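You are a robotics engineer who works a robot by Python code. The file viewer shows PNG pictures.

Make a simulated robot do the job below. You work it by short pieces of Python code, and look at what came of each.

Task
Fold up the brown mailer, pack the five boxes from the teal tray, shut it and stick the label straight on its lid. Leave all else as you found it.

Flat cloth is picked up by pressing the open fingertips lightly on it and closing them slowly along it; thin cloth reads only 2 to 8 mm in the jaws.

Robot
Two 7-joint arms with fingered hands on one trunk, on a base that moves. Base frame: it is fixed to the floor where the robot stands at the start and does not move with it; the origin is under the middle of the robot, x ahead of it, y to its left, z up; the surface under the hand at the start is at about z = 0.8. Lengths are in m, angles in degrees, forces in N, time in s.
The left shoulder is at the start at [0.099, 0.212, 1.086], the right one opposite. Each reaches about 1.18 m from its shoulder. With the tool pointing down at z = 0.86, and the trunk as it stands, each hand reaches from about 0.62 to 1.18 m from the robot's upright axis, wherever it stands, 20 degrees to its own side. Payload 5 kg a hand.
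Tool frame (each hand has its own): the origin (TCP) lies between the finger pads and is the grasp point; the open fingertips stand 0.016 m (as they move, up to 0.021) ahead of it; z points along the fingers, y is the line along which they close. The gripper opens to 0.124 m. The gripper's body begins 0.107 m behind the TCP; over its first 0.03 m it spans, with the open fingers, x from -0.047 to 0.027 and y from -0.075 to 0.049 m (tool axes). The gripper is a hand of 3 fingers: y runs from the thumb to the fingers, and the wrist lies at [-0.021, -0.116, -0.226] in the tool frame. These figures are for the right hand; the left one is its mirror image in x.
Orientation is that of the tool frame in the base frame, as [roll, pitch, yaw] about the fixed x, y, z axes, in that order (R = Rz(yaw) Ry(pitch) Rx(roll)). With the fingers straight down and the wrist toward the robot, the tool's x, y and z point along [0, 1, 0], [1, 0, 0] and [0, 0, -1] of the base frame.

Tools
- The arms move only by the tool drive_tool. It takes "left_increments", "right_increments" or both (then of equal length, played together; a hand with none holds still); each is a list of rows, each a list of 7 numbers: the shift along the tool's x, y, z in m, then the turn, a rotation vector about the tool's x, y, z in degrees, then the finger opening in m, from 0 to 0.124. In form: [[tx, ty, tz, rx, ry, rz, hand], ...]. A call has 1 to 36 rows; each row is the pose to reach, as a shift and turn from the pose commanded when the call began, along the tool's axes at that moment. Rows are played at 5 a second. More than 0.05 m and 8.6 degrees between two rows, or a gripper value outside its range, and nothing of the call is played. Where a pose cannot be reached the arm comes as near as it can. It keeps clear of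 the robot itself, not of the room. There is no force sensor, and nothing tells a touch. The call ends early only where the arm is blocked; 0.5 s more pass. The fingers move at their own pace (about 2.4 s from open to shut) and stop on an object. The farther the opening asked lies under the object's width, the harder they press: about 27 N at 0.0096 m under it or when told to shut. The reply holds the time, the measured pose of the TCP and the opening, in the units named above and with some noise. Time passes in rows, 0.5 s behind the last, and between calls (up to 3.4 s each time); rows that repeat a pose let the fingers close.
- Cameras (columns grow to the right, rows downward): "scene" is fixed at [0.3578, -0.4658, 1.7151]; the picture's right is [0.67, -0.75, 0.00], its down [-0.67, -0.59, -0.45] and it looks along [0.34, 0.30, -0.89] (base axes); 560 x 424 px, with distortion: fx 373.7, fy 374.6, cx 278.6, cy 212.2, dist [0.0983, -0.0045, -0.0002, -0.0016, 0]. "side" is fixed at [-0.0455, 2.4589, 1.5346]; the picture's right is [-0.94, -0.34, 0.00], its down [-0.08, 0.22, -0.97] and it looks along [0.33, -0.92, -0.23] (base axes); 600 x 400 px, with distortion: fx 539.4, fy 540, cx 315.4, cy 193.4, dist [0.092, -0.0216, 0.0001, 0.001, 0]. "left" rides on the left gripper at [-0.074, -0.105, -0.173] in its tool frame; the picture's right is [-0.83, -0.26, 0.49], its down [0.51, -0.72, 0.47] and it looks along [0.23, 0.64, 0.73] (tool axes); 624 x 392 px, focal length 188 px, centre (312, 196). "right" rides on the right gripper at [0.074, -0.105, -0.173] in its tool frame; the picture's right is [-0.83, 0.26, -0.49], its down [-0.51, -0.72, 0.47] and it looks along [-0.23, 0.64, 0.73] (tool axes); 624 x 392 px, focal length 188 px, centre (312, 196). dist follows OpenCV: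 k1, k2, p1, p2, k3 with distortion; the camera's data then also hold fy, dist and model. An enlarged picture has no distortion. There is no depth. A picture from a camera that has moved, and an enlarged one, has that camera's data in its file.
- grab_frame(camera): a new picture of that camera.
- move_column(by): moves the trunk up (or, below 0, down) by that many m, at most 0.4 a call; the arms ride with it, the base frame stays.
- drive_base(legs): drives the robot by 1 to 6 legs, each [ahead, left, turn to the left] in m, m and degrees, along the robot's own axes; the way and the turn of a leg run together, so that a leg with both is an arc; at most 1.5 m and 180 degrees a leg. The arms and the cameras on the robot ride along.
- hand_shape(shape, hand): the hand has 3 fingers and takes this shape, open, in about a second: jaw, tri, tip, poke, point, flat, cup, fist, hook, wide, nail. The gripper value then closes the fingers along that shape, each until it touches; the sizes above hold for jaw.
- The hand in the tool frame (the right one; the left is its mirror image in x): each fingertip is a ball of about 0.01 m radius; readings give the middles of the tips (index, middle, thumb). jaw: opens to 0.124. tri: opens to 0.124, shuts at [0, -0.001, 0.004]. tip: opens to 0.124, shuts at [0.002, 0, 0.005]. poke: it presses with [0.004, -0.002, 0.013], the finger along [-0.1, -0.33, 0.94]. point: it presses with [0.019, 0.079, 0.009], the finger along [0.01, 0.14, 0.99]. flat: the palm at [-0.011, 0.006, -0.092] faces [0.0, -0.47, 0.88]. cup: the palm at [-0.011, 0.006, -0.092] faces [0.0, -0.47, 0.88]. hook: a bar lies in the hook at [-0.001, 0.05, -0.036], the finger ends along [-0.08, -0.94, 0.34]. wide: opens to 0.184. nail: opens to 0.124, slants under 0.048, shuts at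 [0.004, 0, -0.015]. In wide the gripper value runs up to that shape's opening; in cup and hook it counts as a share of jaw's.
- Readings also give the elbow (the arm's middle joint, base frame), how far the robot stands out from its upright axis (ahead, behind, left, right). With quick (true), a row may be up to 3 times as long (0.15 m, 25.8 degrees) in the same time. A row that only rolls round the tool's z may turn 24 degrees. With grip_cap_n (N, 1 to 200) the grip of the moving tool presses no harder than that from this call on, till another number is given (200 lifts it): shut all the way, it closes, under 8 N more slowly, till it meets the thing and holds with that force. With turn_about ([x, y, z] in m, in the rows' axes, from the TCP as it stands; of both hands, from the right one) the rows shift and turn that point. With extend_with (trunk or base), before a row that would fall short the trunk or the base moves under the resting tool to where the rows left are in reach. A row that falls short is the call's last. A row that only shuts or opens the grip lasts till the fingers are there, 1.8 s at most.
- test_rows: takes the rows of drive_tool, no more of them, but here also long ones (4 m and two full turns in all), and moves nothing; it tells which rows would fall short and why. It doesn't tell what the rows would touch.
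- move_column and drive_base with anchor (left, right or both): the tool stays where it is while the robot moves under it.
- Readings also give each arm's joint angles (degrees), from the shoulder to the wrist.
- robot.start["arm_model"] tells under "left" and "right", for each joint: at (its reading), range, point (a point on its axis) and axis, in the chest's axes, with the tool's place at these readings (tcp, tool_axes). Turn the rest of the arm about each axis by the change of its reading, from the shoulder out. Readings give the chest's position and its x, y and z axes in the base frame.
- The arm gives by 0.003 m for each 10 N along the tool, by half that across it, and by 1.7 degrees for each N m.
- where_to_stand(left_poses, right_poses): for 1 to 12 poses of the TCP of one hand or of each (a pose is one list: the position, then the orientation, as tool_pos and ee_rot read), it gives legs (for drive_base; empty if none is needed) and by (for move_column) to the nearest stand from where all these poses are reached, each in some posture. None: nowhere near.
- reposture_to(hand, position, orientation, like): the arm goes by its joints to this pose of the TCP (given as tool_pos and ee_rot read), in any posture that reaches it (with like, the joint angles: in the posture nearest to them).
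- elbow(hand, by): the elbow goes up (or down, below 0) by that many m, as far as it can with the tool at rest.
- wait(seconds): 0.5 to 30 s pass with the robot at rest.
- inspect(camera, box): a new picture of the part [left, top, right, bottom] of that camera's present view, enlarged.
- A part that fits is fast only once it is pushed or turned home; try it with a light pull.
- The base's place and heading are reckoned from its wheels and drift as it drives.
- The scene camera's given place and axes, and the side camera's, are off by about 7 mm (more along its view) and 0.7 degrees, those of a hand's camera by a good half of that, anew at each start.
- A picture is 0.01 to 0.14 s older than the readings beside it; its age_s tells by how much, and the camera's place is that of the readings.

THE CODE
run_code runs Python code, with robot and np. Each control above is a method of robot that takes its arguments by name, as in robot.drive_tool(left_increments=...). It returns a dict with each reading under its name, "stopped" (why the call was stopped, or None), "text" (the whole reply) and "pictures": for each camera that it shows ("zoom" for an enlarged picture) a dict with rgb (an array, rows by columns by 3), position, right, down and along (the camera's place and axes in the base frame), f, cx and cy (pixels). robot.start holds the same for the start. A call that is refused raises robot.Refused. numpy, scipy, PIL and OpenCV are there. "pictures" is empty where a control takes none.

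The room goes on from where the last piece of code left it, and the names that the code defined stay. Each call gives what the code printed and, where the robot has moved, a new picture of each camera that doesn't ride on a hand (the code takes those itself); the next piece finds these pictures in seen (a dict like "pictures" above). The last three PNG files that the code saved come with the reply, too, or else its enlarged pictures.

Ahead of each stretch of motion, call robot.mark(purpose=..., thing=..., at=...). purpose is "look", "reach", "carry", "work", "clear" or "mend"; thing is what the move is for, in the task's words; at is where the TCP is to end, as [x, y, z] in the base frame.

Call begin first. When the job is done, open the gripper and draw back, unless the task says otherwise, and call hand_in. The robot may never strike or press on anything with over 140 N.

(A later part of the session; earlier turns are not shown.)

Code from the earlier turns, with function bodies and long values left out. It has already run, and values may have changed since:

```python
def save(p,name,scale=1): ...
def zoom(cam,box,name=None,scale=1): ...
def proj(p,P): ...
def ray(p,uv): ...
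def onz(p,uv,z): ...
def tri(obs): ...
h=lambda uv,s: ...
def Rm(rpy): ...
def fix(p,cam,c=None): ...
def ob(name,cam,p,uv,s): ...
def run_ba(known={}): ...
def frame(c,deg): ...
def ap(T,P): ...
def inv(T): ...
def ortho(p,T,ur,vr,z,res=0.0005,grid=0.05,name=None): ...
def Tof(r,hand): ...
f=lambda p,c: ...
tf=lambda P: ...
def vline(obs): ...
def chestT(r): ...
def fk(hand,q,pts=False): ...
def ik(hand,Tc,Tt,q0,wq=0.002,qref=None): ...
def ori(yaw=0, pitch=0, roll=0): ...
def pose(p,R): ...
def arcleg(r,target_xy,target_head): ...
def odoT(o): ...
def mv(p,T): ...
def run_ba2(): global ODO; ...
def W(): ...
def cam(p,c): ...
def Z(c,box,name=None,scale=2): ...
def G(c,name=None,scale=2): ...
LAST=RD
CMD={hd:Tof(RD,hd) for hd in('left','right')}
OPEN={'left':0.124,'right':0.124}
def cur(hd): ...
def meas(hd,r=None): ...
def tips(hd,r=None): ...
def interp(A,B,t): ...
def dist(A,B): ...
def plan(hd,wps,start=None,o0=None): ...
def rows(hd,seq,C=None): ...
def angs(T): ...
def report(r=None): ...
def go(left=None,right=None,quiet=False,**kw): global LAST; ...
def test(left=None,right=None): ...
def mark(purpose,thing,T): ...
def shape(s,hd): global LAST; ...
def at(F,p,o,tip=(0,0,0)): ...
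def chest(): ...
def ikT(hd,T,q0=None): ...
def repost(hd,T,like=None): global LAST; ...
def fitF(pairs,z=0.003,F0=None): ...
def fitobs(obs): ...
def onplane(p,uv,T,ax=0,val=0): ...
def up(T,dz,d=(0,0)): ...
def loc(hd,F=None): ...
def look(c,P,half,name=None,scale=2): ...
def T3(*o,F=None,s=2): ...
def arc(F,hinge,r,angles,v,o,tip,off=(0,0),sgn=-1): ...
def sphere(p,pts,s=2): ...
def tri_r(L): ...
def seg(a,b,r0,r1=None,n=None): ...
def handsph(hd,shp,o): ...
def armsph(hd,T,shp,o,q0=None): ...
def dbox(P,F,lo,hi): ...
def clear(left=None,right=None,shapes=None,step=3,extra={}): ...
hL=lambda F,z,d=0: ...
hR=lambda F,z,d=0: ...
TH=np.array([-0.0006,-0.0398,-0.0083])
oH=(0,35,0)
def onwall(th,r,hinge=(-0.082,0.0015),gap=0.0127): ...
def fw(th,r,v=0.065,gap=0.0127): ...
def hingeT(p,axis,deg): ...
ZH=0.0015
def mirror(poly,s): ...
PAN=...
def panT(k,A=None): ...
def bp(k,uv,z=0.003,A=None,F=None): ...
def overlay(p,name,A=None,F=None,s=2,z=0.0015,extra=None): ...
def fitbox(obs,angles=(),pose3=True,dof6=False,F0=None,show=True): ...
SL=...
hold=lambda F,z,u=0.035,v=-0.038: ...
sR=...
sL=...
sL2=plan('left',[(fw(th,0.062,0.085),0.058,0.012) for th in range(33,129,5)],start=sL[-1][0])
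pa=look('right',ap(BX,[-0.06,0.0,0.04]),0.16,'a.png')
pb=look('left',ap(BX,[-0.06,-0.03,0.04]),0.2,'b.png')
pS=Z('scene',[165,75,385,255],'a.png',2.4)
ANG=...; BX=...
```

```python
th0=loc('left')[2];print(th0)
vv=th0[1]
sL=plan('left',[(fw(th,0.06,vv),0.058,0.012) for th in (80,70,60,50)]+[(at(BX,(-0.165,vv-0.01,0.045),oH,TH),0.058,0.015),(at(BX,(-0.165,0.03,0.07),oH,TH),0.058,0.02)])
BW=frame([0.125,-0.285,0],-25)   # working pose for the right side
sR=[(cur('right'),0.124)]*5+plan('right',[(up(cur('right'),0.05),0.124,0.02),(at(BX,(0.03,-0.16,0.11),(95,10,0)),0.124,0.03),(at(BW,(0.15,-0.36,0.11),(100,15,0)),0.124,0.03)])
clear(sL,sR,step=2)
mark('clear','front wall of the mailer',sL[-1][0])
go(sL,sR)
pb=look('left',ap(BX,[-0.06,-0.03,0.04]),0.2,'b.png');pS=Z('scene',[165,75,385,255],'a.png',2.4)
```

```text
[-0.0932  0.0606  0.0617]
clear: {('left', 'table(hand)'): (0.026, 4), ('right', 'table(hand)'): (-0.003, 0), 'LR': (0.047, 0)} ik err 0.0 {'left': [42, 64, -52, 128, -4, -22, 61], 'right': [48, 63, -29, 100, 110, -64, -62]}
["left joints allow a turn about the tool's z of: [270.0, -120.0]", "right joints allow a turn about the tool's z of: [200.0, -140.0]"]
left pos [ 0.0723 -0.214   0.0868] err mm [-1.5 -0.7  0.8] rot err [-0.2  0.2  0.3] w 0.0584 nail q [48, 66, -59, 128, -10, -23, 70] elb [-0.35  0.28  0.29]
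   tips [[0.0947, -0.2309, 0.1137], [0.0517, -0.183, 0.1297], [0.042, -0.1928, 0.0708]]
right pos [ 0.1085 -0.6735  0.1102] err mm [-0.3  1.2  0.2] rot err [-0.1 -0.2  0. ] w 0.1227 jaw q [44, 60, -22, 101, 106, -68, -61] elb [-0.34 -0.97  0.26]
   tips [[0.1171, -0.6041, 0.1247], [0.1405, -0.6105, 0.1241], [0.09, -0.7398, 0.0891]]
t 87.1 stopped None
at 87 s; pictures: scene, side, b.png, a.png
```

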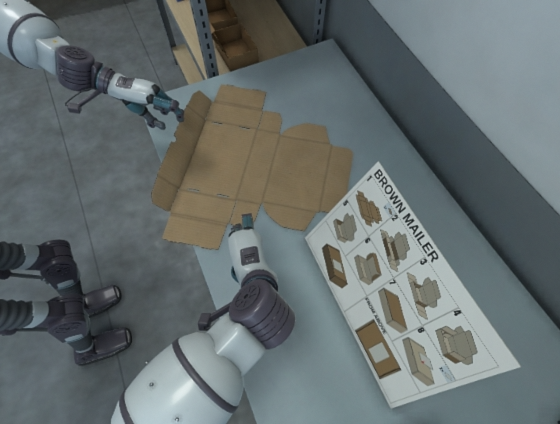

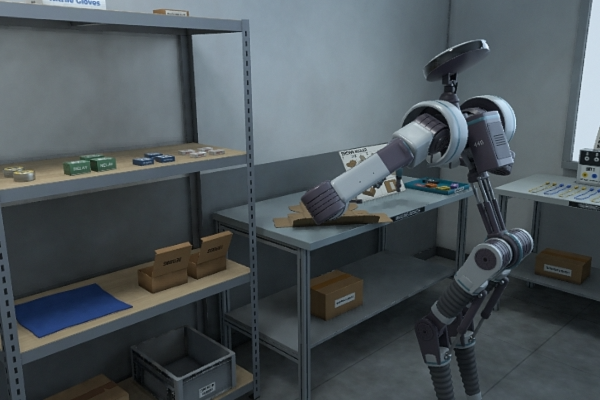

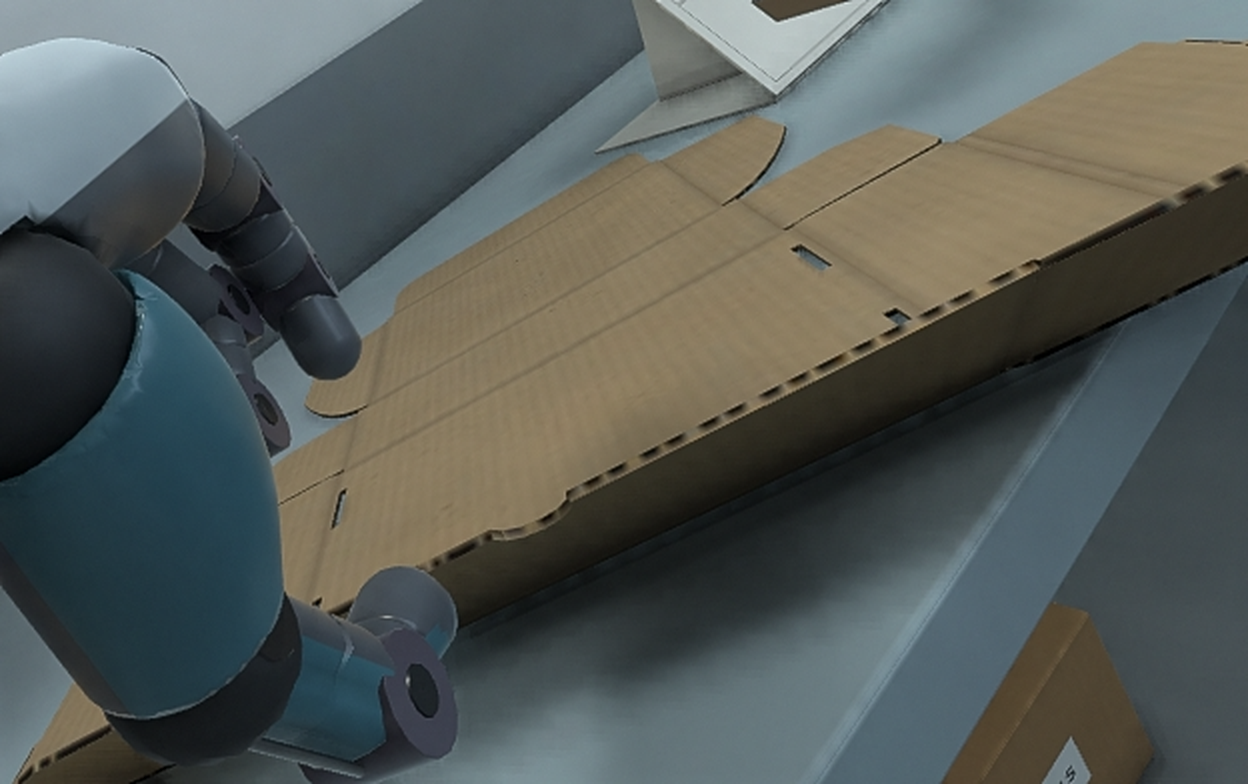

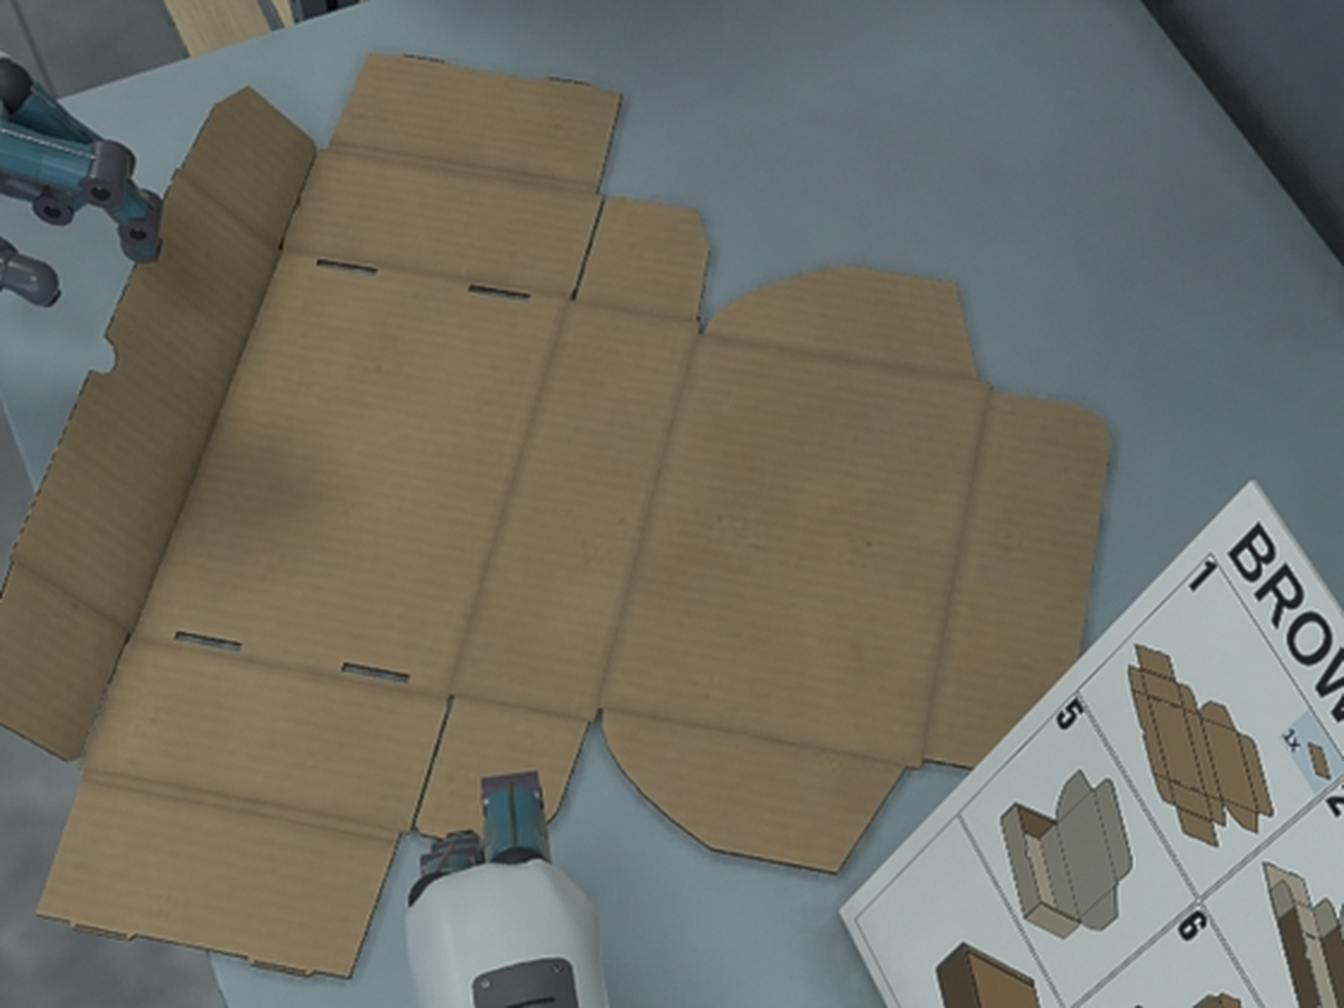

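```python
ANG['front']=50
BX,ANG=fitbox([('base',SL[k],pS,uv,2.4) for k,uv in {'L1a':(318,263),'L1b':(377,270),'L2a':(470,288),'L2b':(529,296),'R1a':(176,636),'R1b':(241,646),'R2a':(343,666),'R2b':(408,678)}.items()]+[('front',(-0.154,0.0115),pS,(108,332),2.4),('front',(-0.154,-0.0115),pS,(91,372),2.4),('front',(-0.154,0.126),pS,(176,169),2.4),('front',(-0.154,-0.126,0.0015),pb,(1038,263),2),('front',(-0.154,-0.0115,0.0015),pb,(568,496),2),('base',SL['R2a'],pb,(825,267),2),('base',SL['L2a'],pb,(336,526),2)],['front'])
mark('reach','front wall of the mailer',at(BX,(-0.11,0,0.04),(0,35,0)))
shape('jaw','left');shape('flat','right');report()
pa=G('right','a.png');pb=G('left','b.png');pc=look('scene',meas('right')[:3,3]+[0,0.03,0.02],0.2,'c.png')
```

```text
pose [ 0.1611 -0.312  -0.    ] [ -0.   -0.  -36.3] {'front': np.float64(48.9)} res mm [0.9 1.1 0.4 0.7 0.3 0.8 0.7 0.8 1.5 1.1 2.3 1.4 1.  1.1 2.4]
[[-0.0088, 0.0673, 0.0047], [0.0166, 0.0676, 0.0053], [0.0001, -0.0711, 0.004]] 0.1162
[[0.0167, 0.1181, -0.0285], [-0.0147, 0.1281, -0.0205], [0.0594, 0.0654, -0.0562]] 0.0
left pos [ 0.0722 -0.2141  0.0868] err mm [-1.6 -0.8  0.8] rot err [-0.2  0.2  0.4] w 0.1158 jaw q [48, 66, -59, 128, -10, -23, 70] elb [-0.35  0.28  0.29]
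   tips [[0.1167, -0.256, 0.1243], [0.1315, -0.2363, 0.1235], [0.0248, -0.18, 0.0436]]
right pos [ 0.1084 -0.6735  0.1104] err mm [-0.4  1.2  0.4] rot err [-0.2 -0.   0. ] w 0.0 flat q [44, 60, -22, 101, 106, -68, -61] elb [-0.34 -0.97  0.26]
   tips [[0.1198, -0.5659, 0.1681], [0.1532, -0.5627, 0.163], [0.0636, -0.6109, 0.1813]]
t 89.0 stopped None
at 91 s; pictures: scene, side, a.png, b.png, c.png
```

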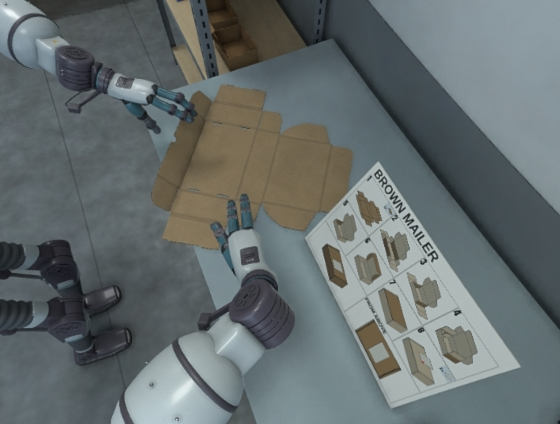

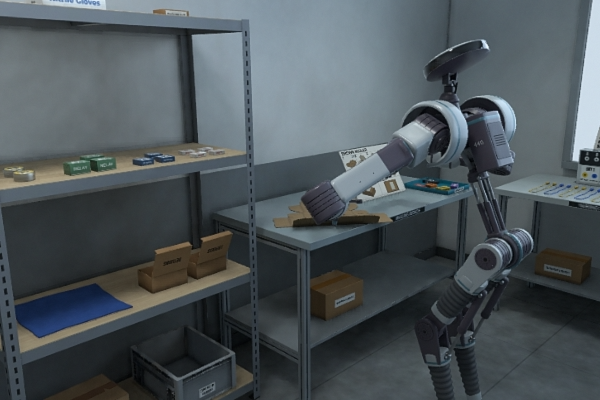

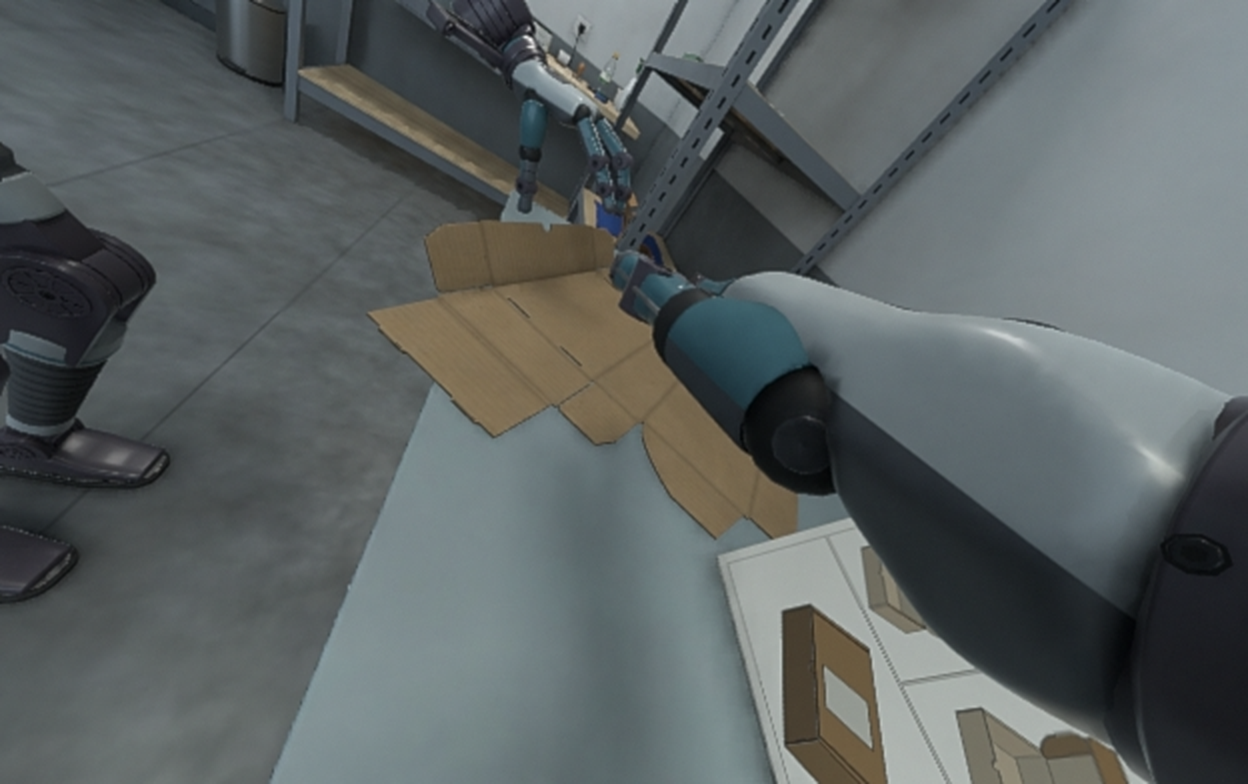

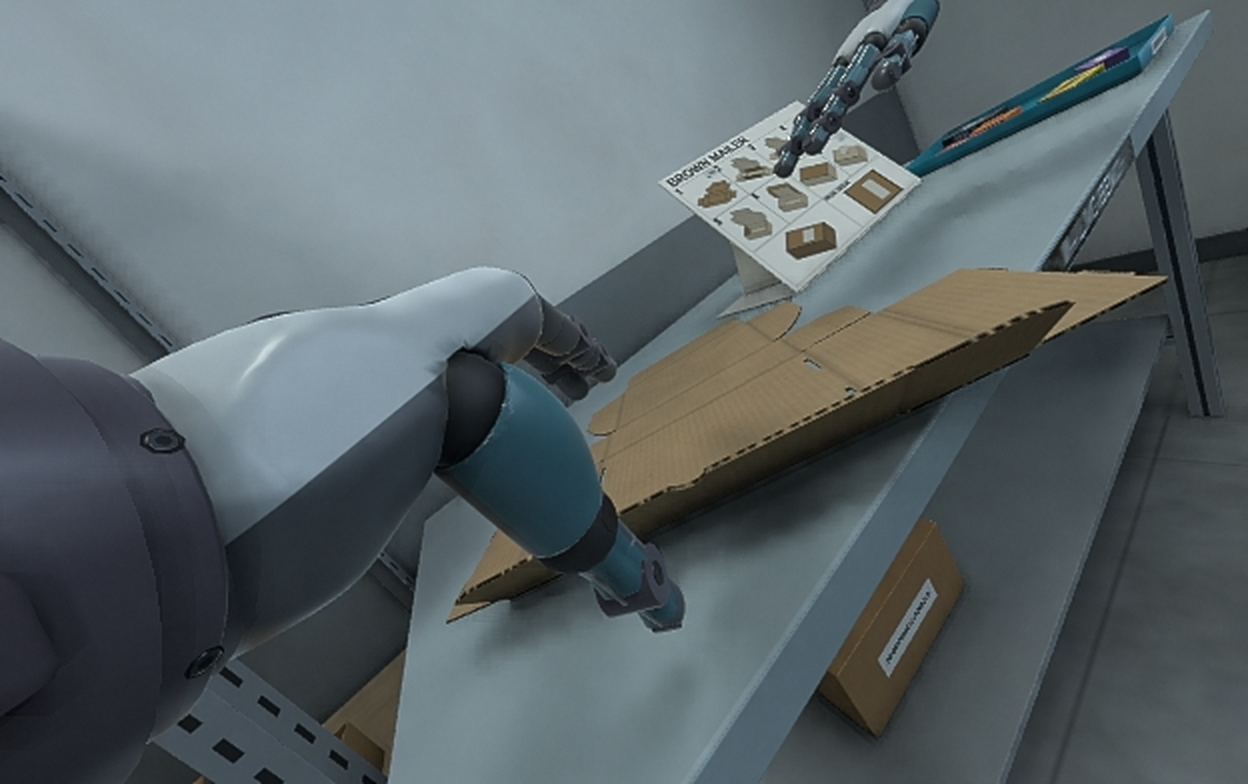

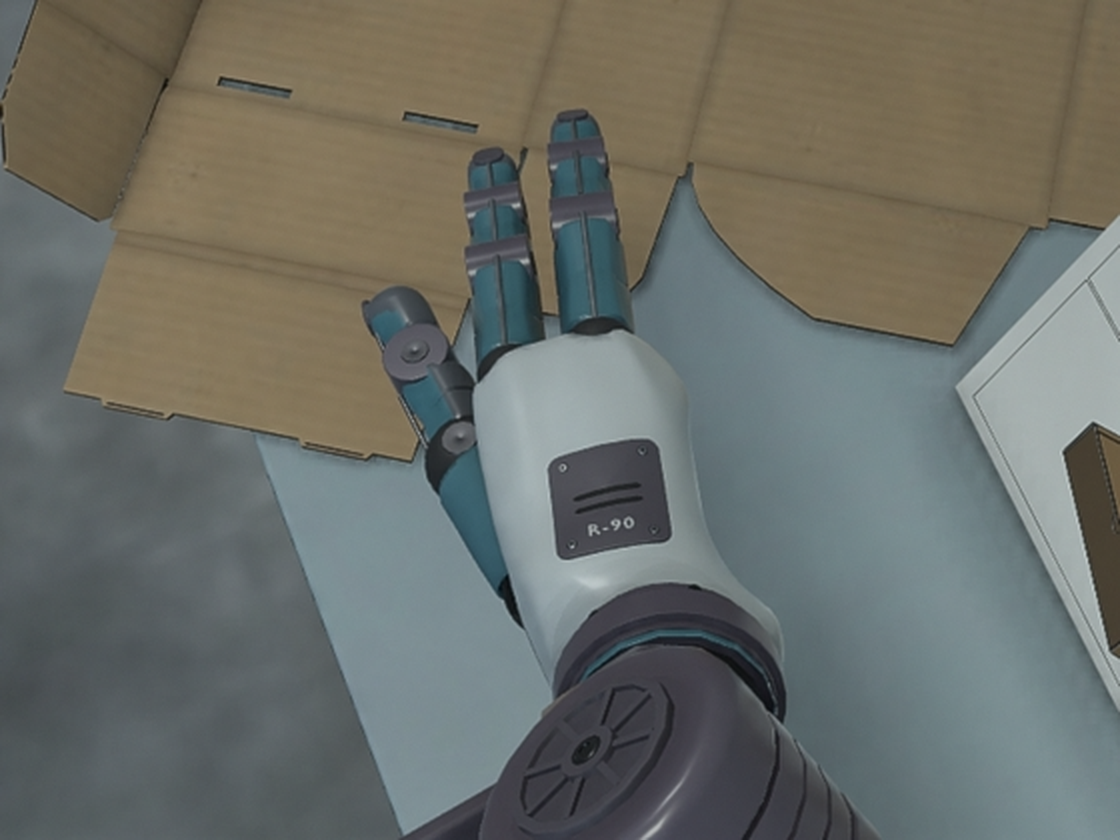

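```python
_hs=handsph
def handsph(hd,shp,o):
    if shp!='flat': return _hs(hd,shp,o)
    S=seg((0.015,-0.036,-0.113),(0.038,0.015,-0.087),0.02,0.014)+seg((0.038,0.015,-0.087),(0.05,0.043,-0.068),0.012)+seg((0.05,0.043,-0.068),(0.0594,0.0654,-0.0562),0.012,0.0112)
    S+=seg((0.014,0.04,-0.083),(0.0167,0.1181,-0.0285),0.012,0.0105)+seg((-0.015,0.043,-0.081),(-0.0147,0.1281,-0.0205),0.012,0.0105)
    for x in(0.011,-0.017): S+=seg((x,0.03,-0.09),(x,-0.05,-0.14),0.018,0.024)
    S+=seg((0,-0.06,-0.15),(0,-0.08,-0.178),0.036)+[((-0.0,-0.116,-0.226),0.066)]+seg((0.03,-0.085,-0.185),(0.074,-0.112,-0.182),0.01)+[((0.074,-0.112,-0.182),0.024)]
    P=np.array([s[0] for s in S],float);R=np.array([s[1] for s in S])
    if hd=='left': P[:,0]*=-1
    return P,R
from matplotlib.path import Path as MPath
```

```text
Traceback (most recent call last):
  File "code47", line 12, in <module>
    from matplotlib.path import Path as MPath
ModuleNotFoundError: No module named 'matplotlib'
at 91 s; pictures: none, as the robot has not moved
```

```python
def dpanel(P,k,A=None,F=None):
    Q=ap(inv((BX if F is None else F)@panT(k,A)),P);poly=np.array(PAN[k][3]);a=poly;b=np.roll(poly,-1,0)
    q=Q[:,None,:2];e=b-a;t=np.clip(((q-a)*e).sum(2)/(e*e).sum(1),0,1);d=np.linalg.norm(q-a-t[...,None]*e,axis=2).min(1)
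    with np.errstate(divide='ignore',invalid='ignore'):
        cr=((a[:,1]>q[...,1])!=(b[:,1]>q[...,1]))&(q[...,0]<a[:,0]+(q[...,1]-a[:,1])/e[:,1]*e[:,0])
    d[cr.sum(1)%2==1]=0
    return np.sqrt(d*d+(Q[:,2]-ZH)**2)-0.0015
def boxclear(hd,T,shp,o,A=None,F=None,lim=0.012):
    P,R=handsph(hd,shp,o);Pw=ap(T,P);out={}
    for k in PAN:
        d=dpanel(Pw,k,A,F)-R;i=d.argmin()
        if d[i]<lim: out[k]=(round(float(d[i])*1000),tuple((P[i]*1000).round().astype(int).tolist()))
    return out
PP=np.array([0,0,0.0045])
def pinchF(F,th,r,pitch=None,v=-0.035,dz=0):
    u,z=onwall(th,r,gap=0);return at(F,(u,v,z+dz),(0,90-th if pitch is None else pitch,0),PP)
BW=frame([0.125,-0.275,0],-36.3)
s1=plan('left',[(pinchF(BX,49,0.105),0.045,0.025),(pinchF(BX,49,0.052),0.04,0.015)])
s1+=[(s1[-1][0],0.0)]
s2=[]
for th in np.arange(53,141.1,4):
    F=interp(BX,BW,min(1,(th-49)/24));s2.append((pinchF(F,th,0.052-0.002*np.clip((th-70)/20,0,1),max(-36,90-th-12*np.clip((th-49)/20,0,1))),0.0))
clear(s1+s2,None);test(s1+s2)
for T,o in s1[:-1:2]: print(boxclear('left',T,'jaw',o))
print(boxclear('left',s2[-1][0],'jaw',0.003,{**ANG,'front':141},BW))
```

```text
clear: {('left', 'table(hand)'): (0.017, 35)} ik err 0.0 {'left': [95, 35, -91, 103, 72, -81, 33], 'right': [43, 57, -18, 100, 104, -71, -60]}
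left_increments 36 every row is in reach
left fingertips at the last pose, as now bent (base frame): [[0.687, 0.105, 0.793], [0.708, 0.118, 0.792], [0.638, 0.21, 0.879]]
{}
{}
{}
{}
{}
{}
{'front': (-1, (0, -12, 4))}
at 93 s; pictures: scene, side
```

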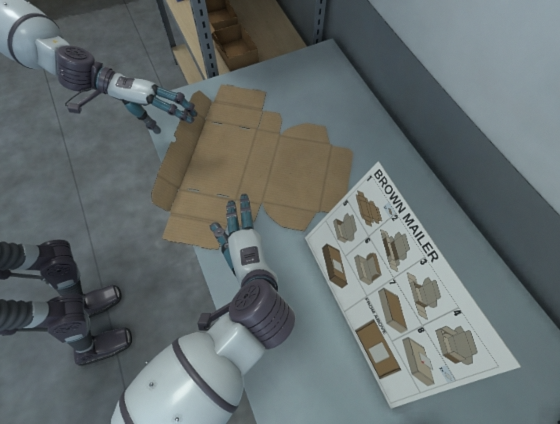

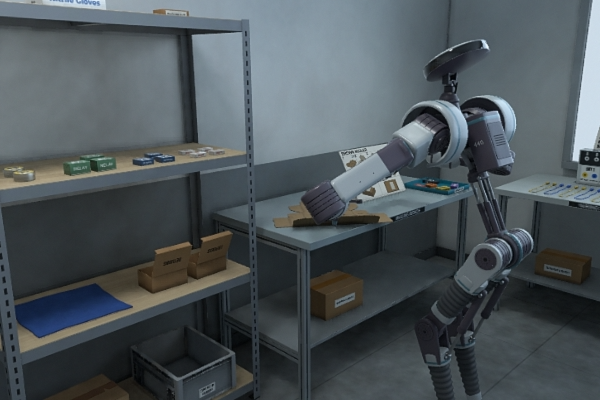

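```python
CMD['left']=inv(W())@up(cur('left'),0.0008,(-0.0015,-0.0007))
OPEN['right']=0.124
s1=plan('left',[(pinchF(BX,49,0.105),0.045,0.025),(pinchF(BX,49,0.052),0.035,0.015)])
s1+=[(s1[-1][0],0.0)]
go(s1)
print(loc('left'),LAST['left_fingertips'])
pa=look('left',meas('left')[:3,3],0.15,'a.png');pc=look('scene',meas('left')[:3,3],0.15,'c.png')
```

```text
["left joints allow a turn about the tool's z of: [270.0, -160.0]"]
left pos [ 0.0443 -0.2694  0.0437] err mm [-0.2  0.2 -0.4] rot err [0.3 0.2 0.1] w 0.0005 jaw q [34, 57, -51, 127, -29, -22, 74] elb [-0.39  0.24  0.21]
   tips [[0.0457, -0.281, 0.0461], [0.0607, -0.2619, 0.0455], [0.04, -0.2661, 0.0357]]
right pos [ 0.1086 -0.6736  0.1101] err mm [-0.3  1.1  0.1] rot err [-0.2 -0.1  0. ] w 0.1192 flat q [44, 60, -22, 101, 106, -68, -61] elb [-0.34 -0.97  0.26]
   tips [[0.1205, -0.5665, 0.1698], [0.1538, -0.5604, 0.1666], [0.0723, -0.6103, 0.1838]]
t 100.3 stopped None
[[-0.1114 -0.0434  0.0461]
 [-0.1106 -0.0192  0.0455]
 [-0.1247 -0.0348  0.0357]] [[-0.0085, 0.0076, 0.0034], [0.0157, 0.0078, 0.0044], [0.0001, -0.0093, 0.0026]]
at 100 s; pictures: scene, side, a.png, c.png
```

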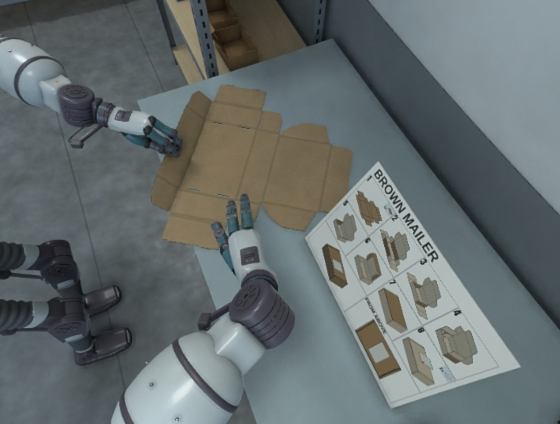

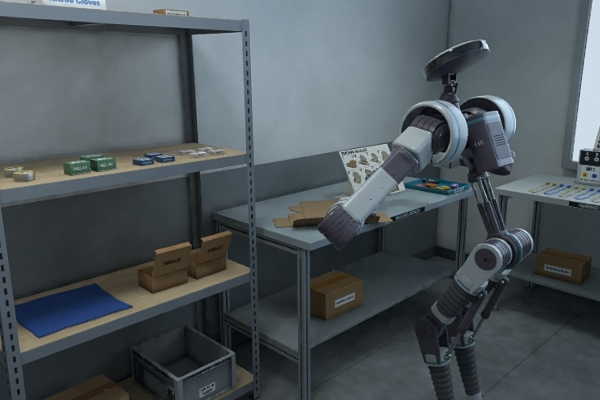

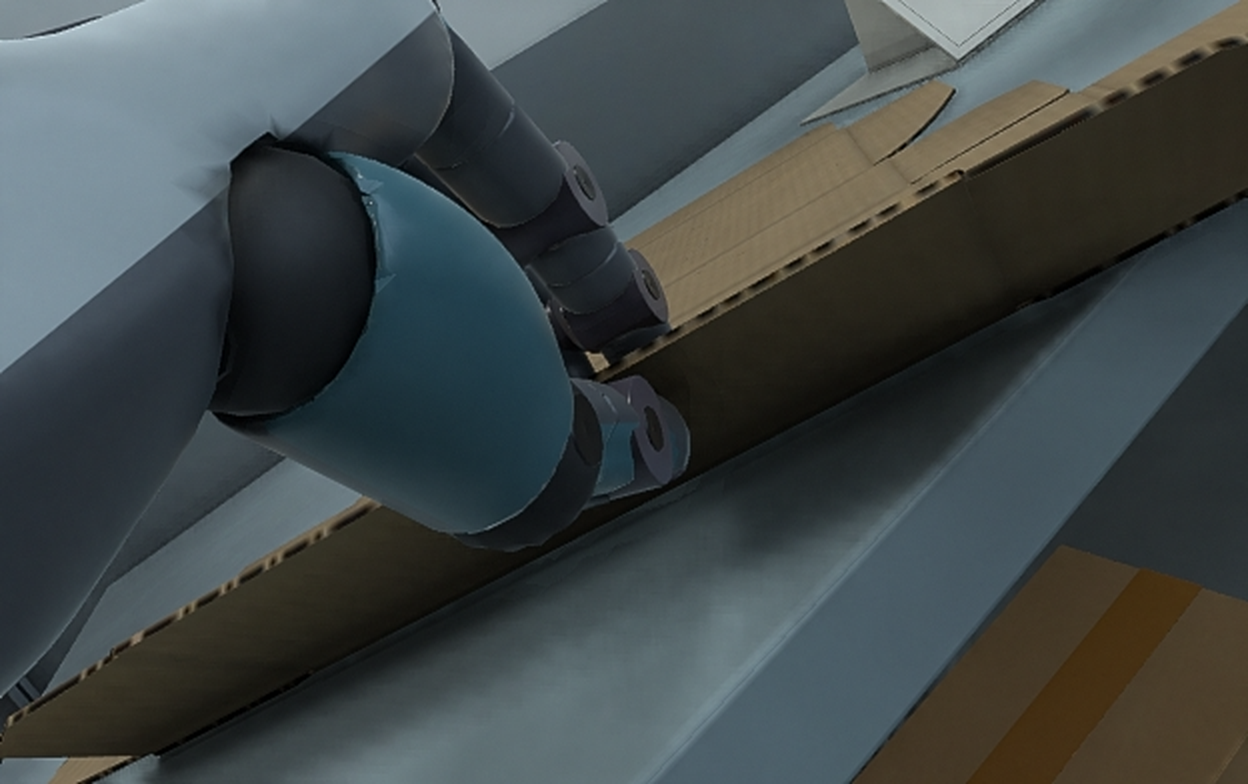

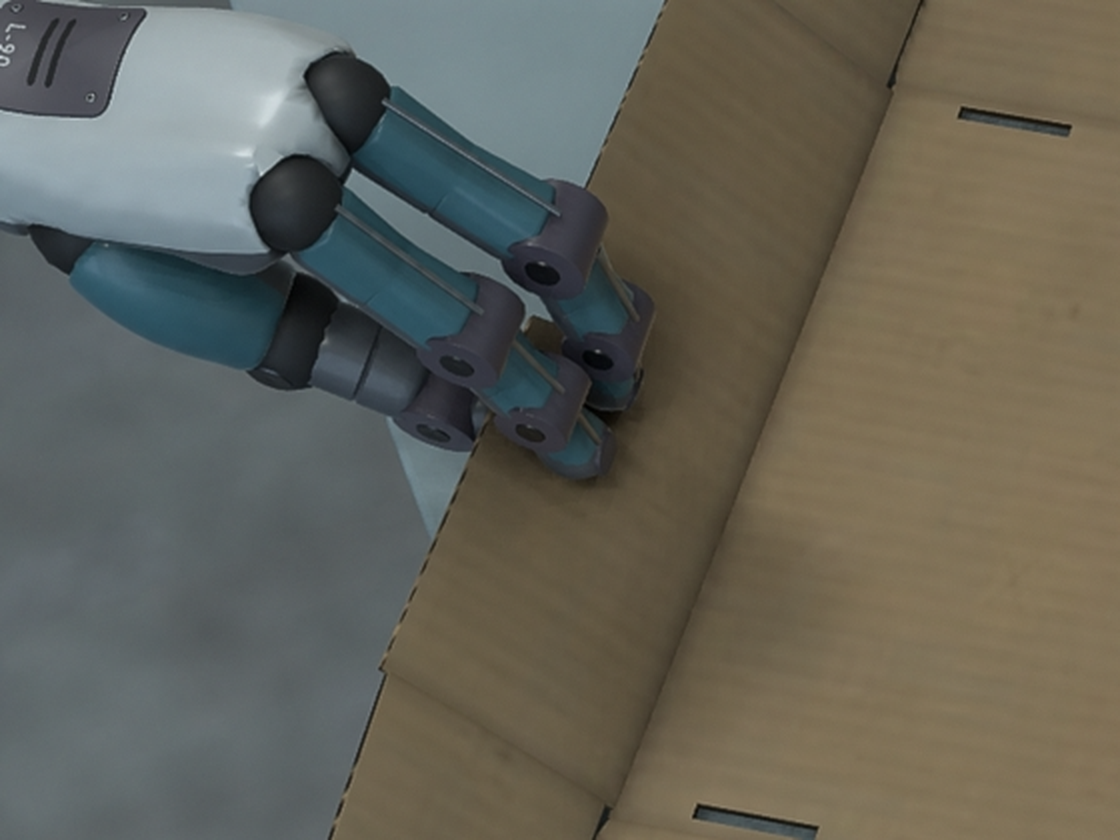

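```python
PP=np.array([0,-0.0008,0.0035])
mark('work','front wall of the mailer',s2[-1][0])
go(s2)
pa=look('left',meas('left')[:3,3],0.22,'a.png');pS=Z('scene',[150,75,370,255],'c.png',2.4)
A_={**ANG,'front':141};overlay(pa,'a.png',A_,BW);overlay(pS,'c.png',A_,BW,s=2.4)
```

```text
["left joints allow a turn about the tool's z of: [180.0, -160.0]"]
left pos [ 0.0718 -0.2801  0.0418] err mm [ 0.1 -0.9  5.2] rot err [-0.   0.6  0.2] w 0.0005 jaw q [87, 35, -80, 103, 68, -89, 30] elb [-0.09  0.11  0.31]
   tips [[0.0691, -0.2885, 0.0346], [0.0839, -0.2696, 0.0335], [0.0645, -0.2747, 0.0452]]
right pos [ 0.1066 -0.6741  0.1104] err mm [-2.2  0.6  0.4] rot err [-0.2 -0.1  0. ] w 0.1192 flat q [44, 60, -22, 101, 106, -68, -61] elb [-0.34 -0.97  0.26]
   tips [[0.1186, -0.5671, 0.1701], [0.1518, -0.561, 0.1669], [0.0704, -0.6108, 0.1841]]
t 105.3 stopped None
at 105 s; pictures: scene, side, a.png, c.png
```

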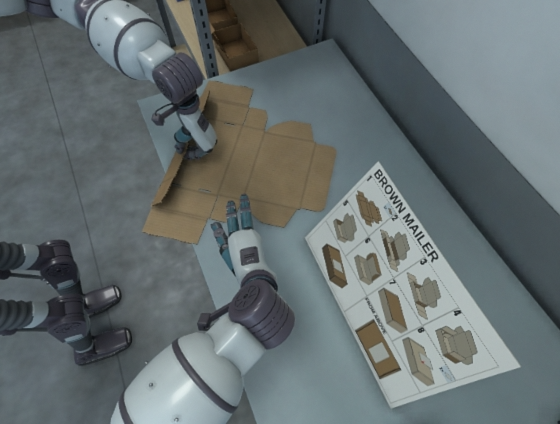

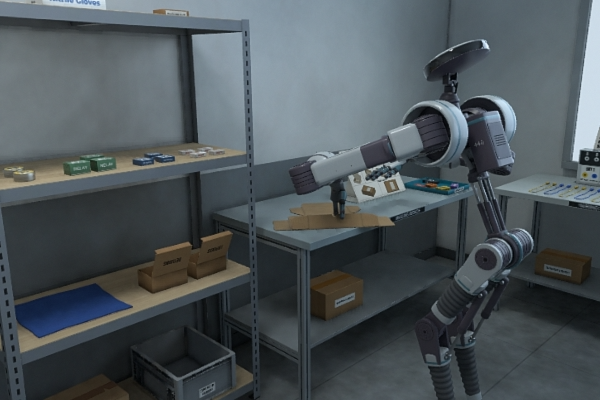

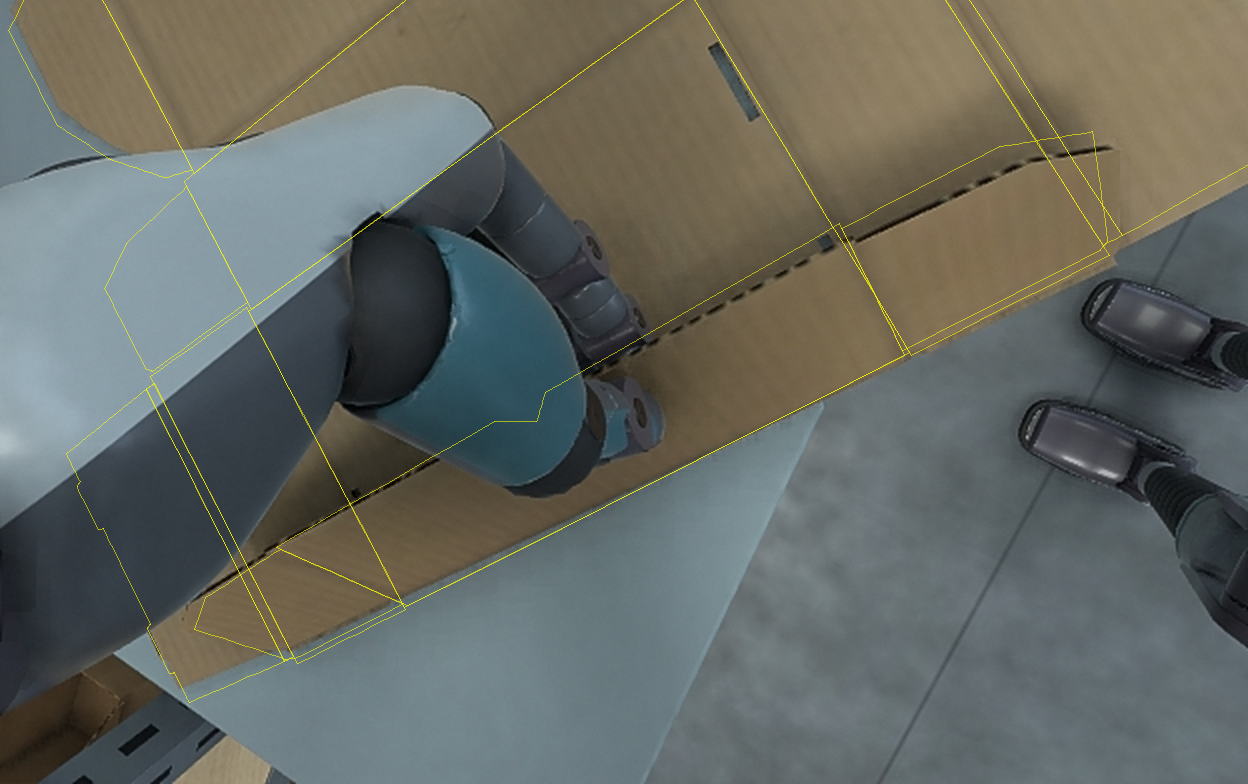

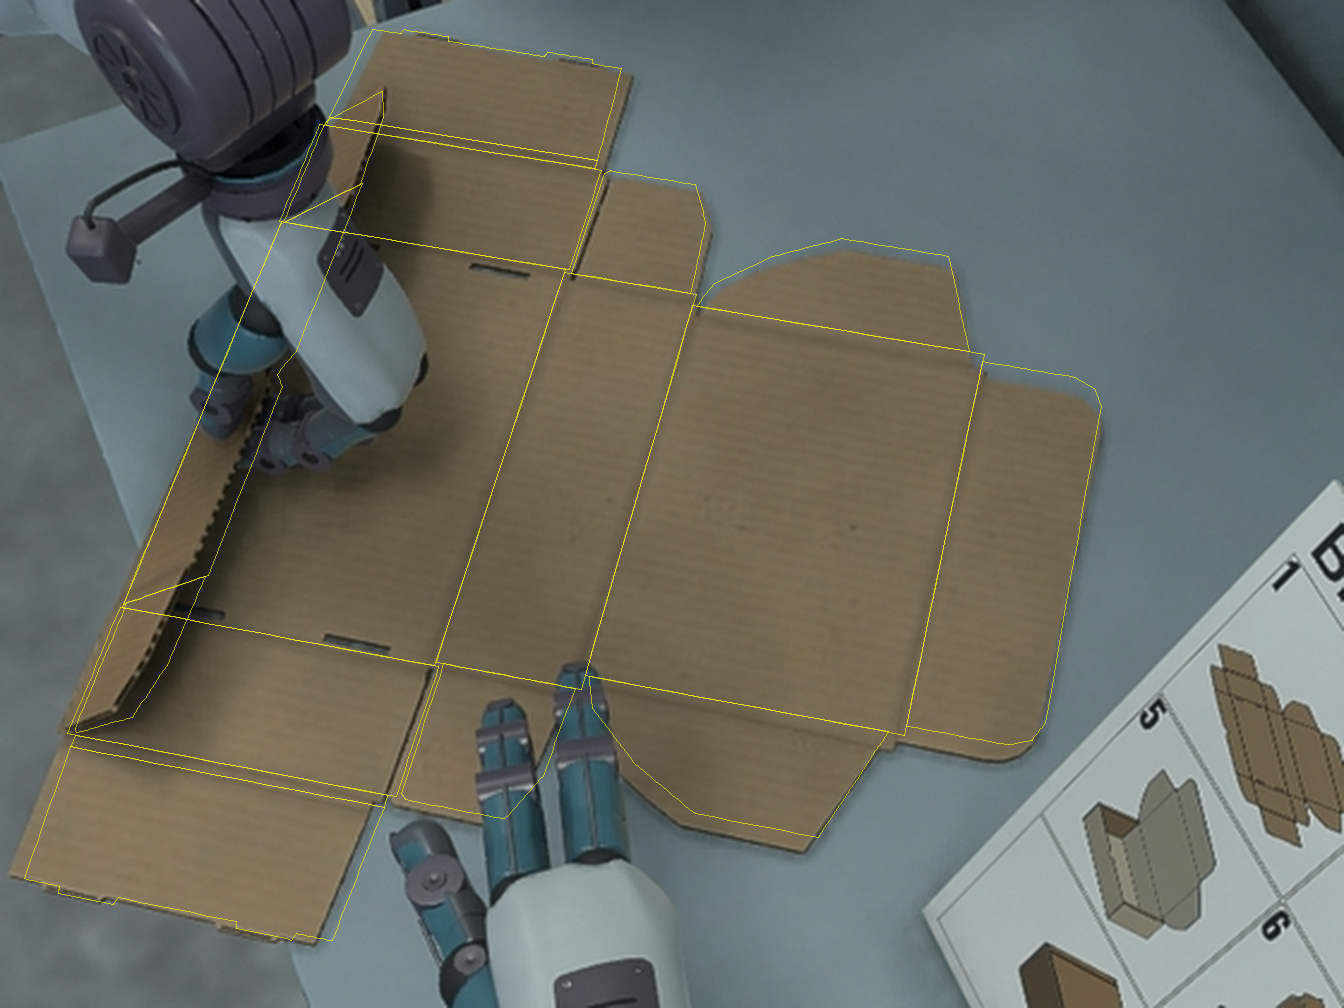

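```python
ANG['front']=130
BX,ANG=fitbox([('base',SL[k],pS,uv,2.4) for k,uv in {'L2a':(471,266),'L2b':(529,275),'R1b':(224,614),'R2a':(325,637),'R2b':(390,651)}.items()]+[('dustR',(0.285,-0.1805),pS,(804,851),2.4),('innerR',(-0.0755,-0.279),pS,(10,873),2.4),('base',SL['R2a'],pa,(754,120),2),('base',SL['R2b'],pa,(714,45),2),('front',(-0.154,-0.126,0.0015),pa,(851,239),2),('efR',(-0.136,-0.202,0.0015),pa,(1110,148),2),('efR',(-0.136,-0.202,0.0015),pS,(113,710),2.4),('efL',(-0.136,0.202,0.0015),pS,(385,93),2.4)],['front'],F0=BW)
print(loc('left'))
pb=look('right',ap(BX,[-0.06,-0.1,0.03]),0.15,'b.png');overlay(pb,'b.png')
```

```text
pose [ 0.1242 -0.2764 -0.    ] [ -0.   -0.  -37.8] {'front': np.float64(137.3)} res mm [0.9 0.3 0.8 0.4 0.4 0.7 0.6 1.1 1.1 0.7 0.9 1.8 2.1]
[[-0.0361 -0.0433  0.0346]
 [-0.036  -0.0193  0.0335]
 [-0.0482 -0.0352  0.0452]]
at 105 s; pictures: b.png
```

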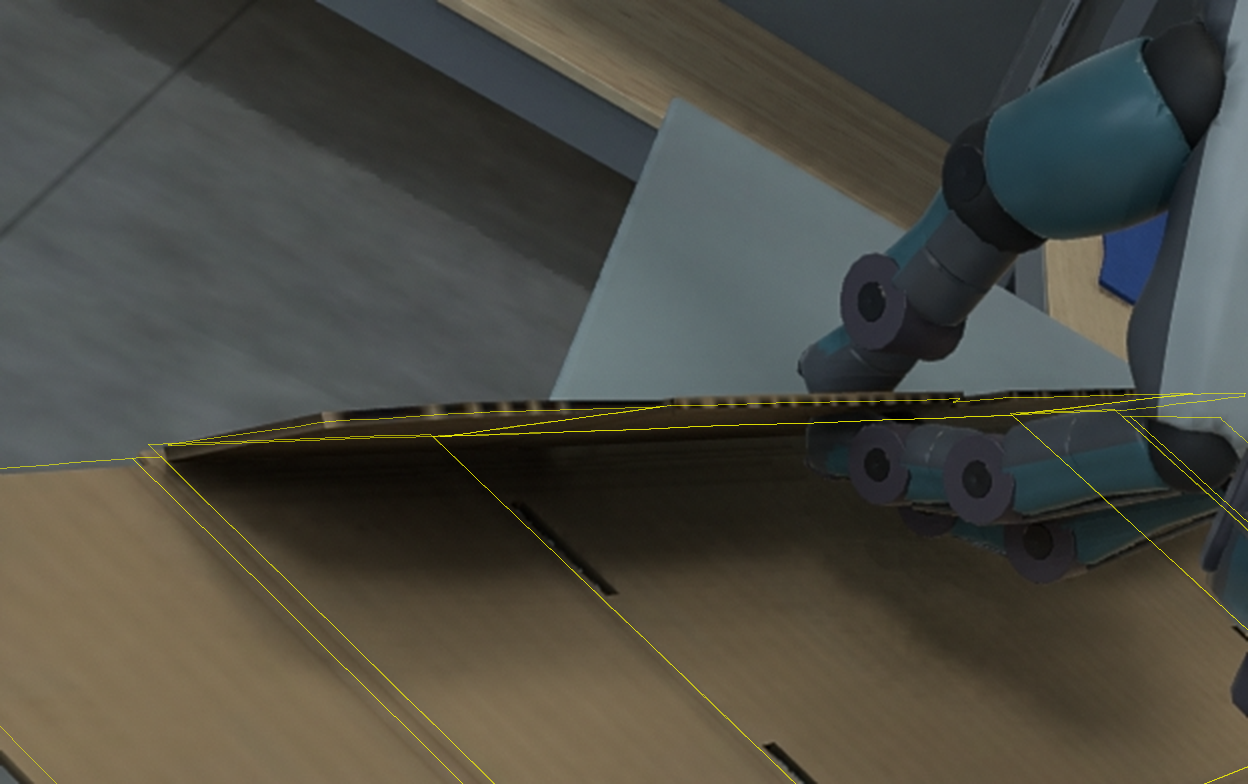

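```python
RIX=np.array([0.0167,0.1181,-0.0285]);RMID=np.array([-0.0147,0.1281,-0.0205])
print(LAST['right_fingertips'])
oF=(125,23,0)
def backw(th,r,gap=0.012):
    a=np.radians(th);return 0.081+r*np.cos(a)+gap*np.sin(a),ZH+r*np.sin(a)-gap*np.cos(a)
ROLL=hingeT((0,0.2,0),(-1,0,0),9.8)
sL=[(pinchF(BX,th,0.0545,max(-36,90-th)),0.0) for th in np.linspace(135,88,11)]
TP=sL[-1][0]
sL+=[(BX@hingeT((0,0.2,0),(-1,0,0),a)@inv(BX)@TP,0.0) for a in (1,3,5.5,8,9.8)]
ent=lambda v,z=0.0165:at(BX,(0.172,v,z),oF,RIX)
sR=plan('right',[(at(BX,(0.165,-0.235,0.09),oF,RIX),0.124,0.025),(ent(-0.225),0.124,0.015)])
sR2=plan('right',[(ent(-0.09),0.124,0.02)],start=sR[-1][0])
clear(sL,sR);clear([sL[-1]],sR2);test(sL,sR+sR2)
A_={**ANG,'front':88}
print([boxclear('right',T,'flat',0,A_,BX@ROLL) for T,o in (sR[-3:]+sR2)])
for th in range(12,142,10):
    u,z=backw(th,0.091);T=at(BX,(u,-0.09,z),oF,RIX);print(th,boxclear('right',T,'flat',0,{**A_,'back':th},lim=0.006))
```

```text
[[0.0159, 0.1182, -0.0306], [-0.0146, 0.1314, -0.0237], [0.0511, 0.0689, -0.0582]]
clear: {('left', 'table(hand)'): (0.022, 0), ('right', 'table(arm)'): (0.035, 15), ('right', 'table(hand)'): (0.003, 9)} ik err 0.0 {'left': [77, 60, -73, 127, 56, -50, 34], 'right': [46, 42, -23, 75, 107, -80, -89]}
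clear: {('right', 'board'): (0.039, 7), ('right', 'stand'): (0.046, 7), ('right', 'table(arm)'): (0.031, 7), ('right', 'table(hand)'): (0.003, 7)} ik err 0.0 {'left': [71, 59, -66, 127, 56, -53, 32], 'right': [56, 32, -30, 66, 102, -77, -86]}
left_increments 16 every row is in reach
left fingertips at the last pose, as now bent (base frame): [[0.656, 0.192, 0.897], [0.676, 0.201, 0.892], [0.656, 0.209, 0.896]]
right_increments 18 every row is in reach
right fingertips at the last pose, as now bent (base frame): [[0.718, -0.057, 0.818], [0.752, -0.058, 0.817], [0.661, -0.091, 0.824]]
[{}, {}, {}, {}, {}, {}, {}, {}, {'dustR': (10, (-17, 30, -90))}, {'dustR': (5, (-17, 10, -103))}, {'dustR': (3, (-17, 10, -103))}]
12 {'lid': (-3, (16, 87, -50)), 'dustR': (-16, (11, 20, -96))}
22 {'lid': (0, (17, 118, -28)), 'dustR': (-4, (11, 30, -90))}
32 {'lid': (0, (17, 118, -28)), 'dustR': (2, (59, 65, -56))}
42 {'lid': (0, (17, 118, -28)), 'dustR': (2, (59, 65, -56))}
52 {'lid': (0, (17, 118, -28)), 'dustR': (2, (59, 65, -56))}
62 {'lid': (0, (17, 118, -28)), 'dustR': (2, (59, 65, -56))}
72 {'lid': (0, (17, 118, -28)), 'dustR': (2, (59, 65, -56))}
82 {'lid': (0, (17, 118, -28)), 'dustR': (3, (59, 65, -56))}
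92 {'lid': (0, (17, 118, -28)), 'dustR': (3, (59, 65, -56))}
102 {'lid': (0, (17, 118, -28)), 'dustR': (4, (59, 65, -56))}
112 {'lid': (0, (17, 118, -28)), 'dustR': (4, (59, 65, -56))}
122 {'lid': (0, (17, 118, -28)), 'dustR': (5, (59, 65, -56))}
132 {'lid': (0, (17, 118, -28)), 'dustR': (6, (59, 65, -56))}
at 105 s; pictures: scene, side
```

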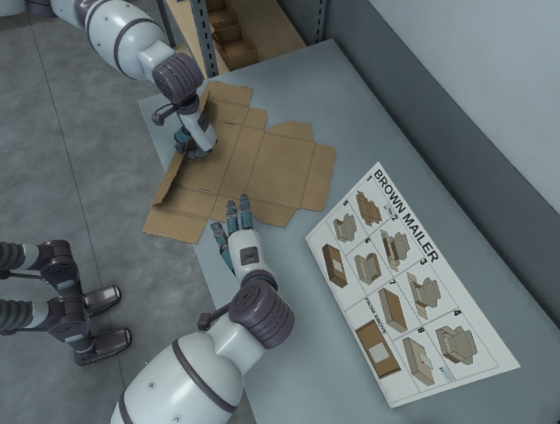

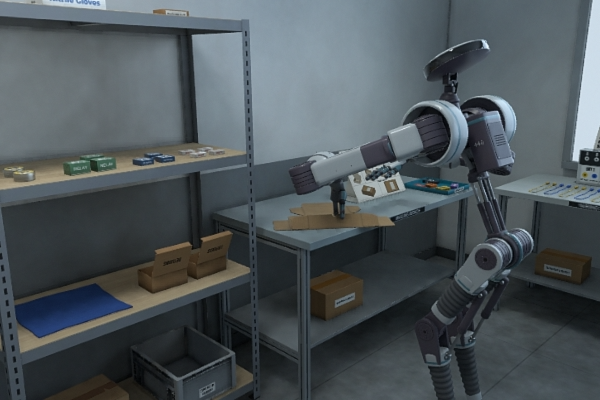

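```python
RIX=np.array([0.0159,0.1182,-0.0306])
sR=plan('right',[(at(BX,(0.165,-0.235,0.09),oF,RIX),0.124,0.02),(ent(-0.225),0.124,0.012)])
mark('work','brown mailer',sL[-1][0])
go(sL,sR)
pa=G('right','a.png');pb=G('left','b.png');pS=Z('scene',[150,75,370,255],'c.png',2.4)
ANG['front']=88
overlay(pa,'a.png',None,BX@ROLL);overlay(pb,'b.png',None,BX@ROLL);overlay(pS,'c.png',None,BX@ROLL,s=2.4)
```

```text
["left joints allow a turn about the tool's z of: [210.0, -130.0]", "right joints allow a turn about the tool's z of: [230.0, -100.0]"]
left pos [ 0.0461 -0.2426  0.099 ] err mm [ 0.9 -0.2  0.4] rot err [-0.1 -0.   0.2] w 0.0005 jaw q [77, 61, -73, 127, 56, -50, 34] elb [-0.24  0.26  0.34]
   tips [[0.046, -0.2537, 0.0965], [0.0603, -0.2364, 0.0928], [0.0386, -0.2373, 0.0961]]
right pos [ 0.1339 -0.6574 -0.0574] err mm [ 0.3 -0.3  0.5] rot err [-0.2  0.   0.1] w 0.1192 flat q [46, 44, -27, 75, 110, -78, -90] elb [-0.29 -0.88  0.17]
   tips [[0.1226, -0.5597, 0.0166], [0.1538, -0.5463, 0.0154], [0.0848, -0.6141, 0.023]]
t 109.1 stopped None
at 109 s; pictures: scene, side, a.png, b.png, c.png
```

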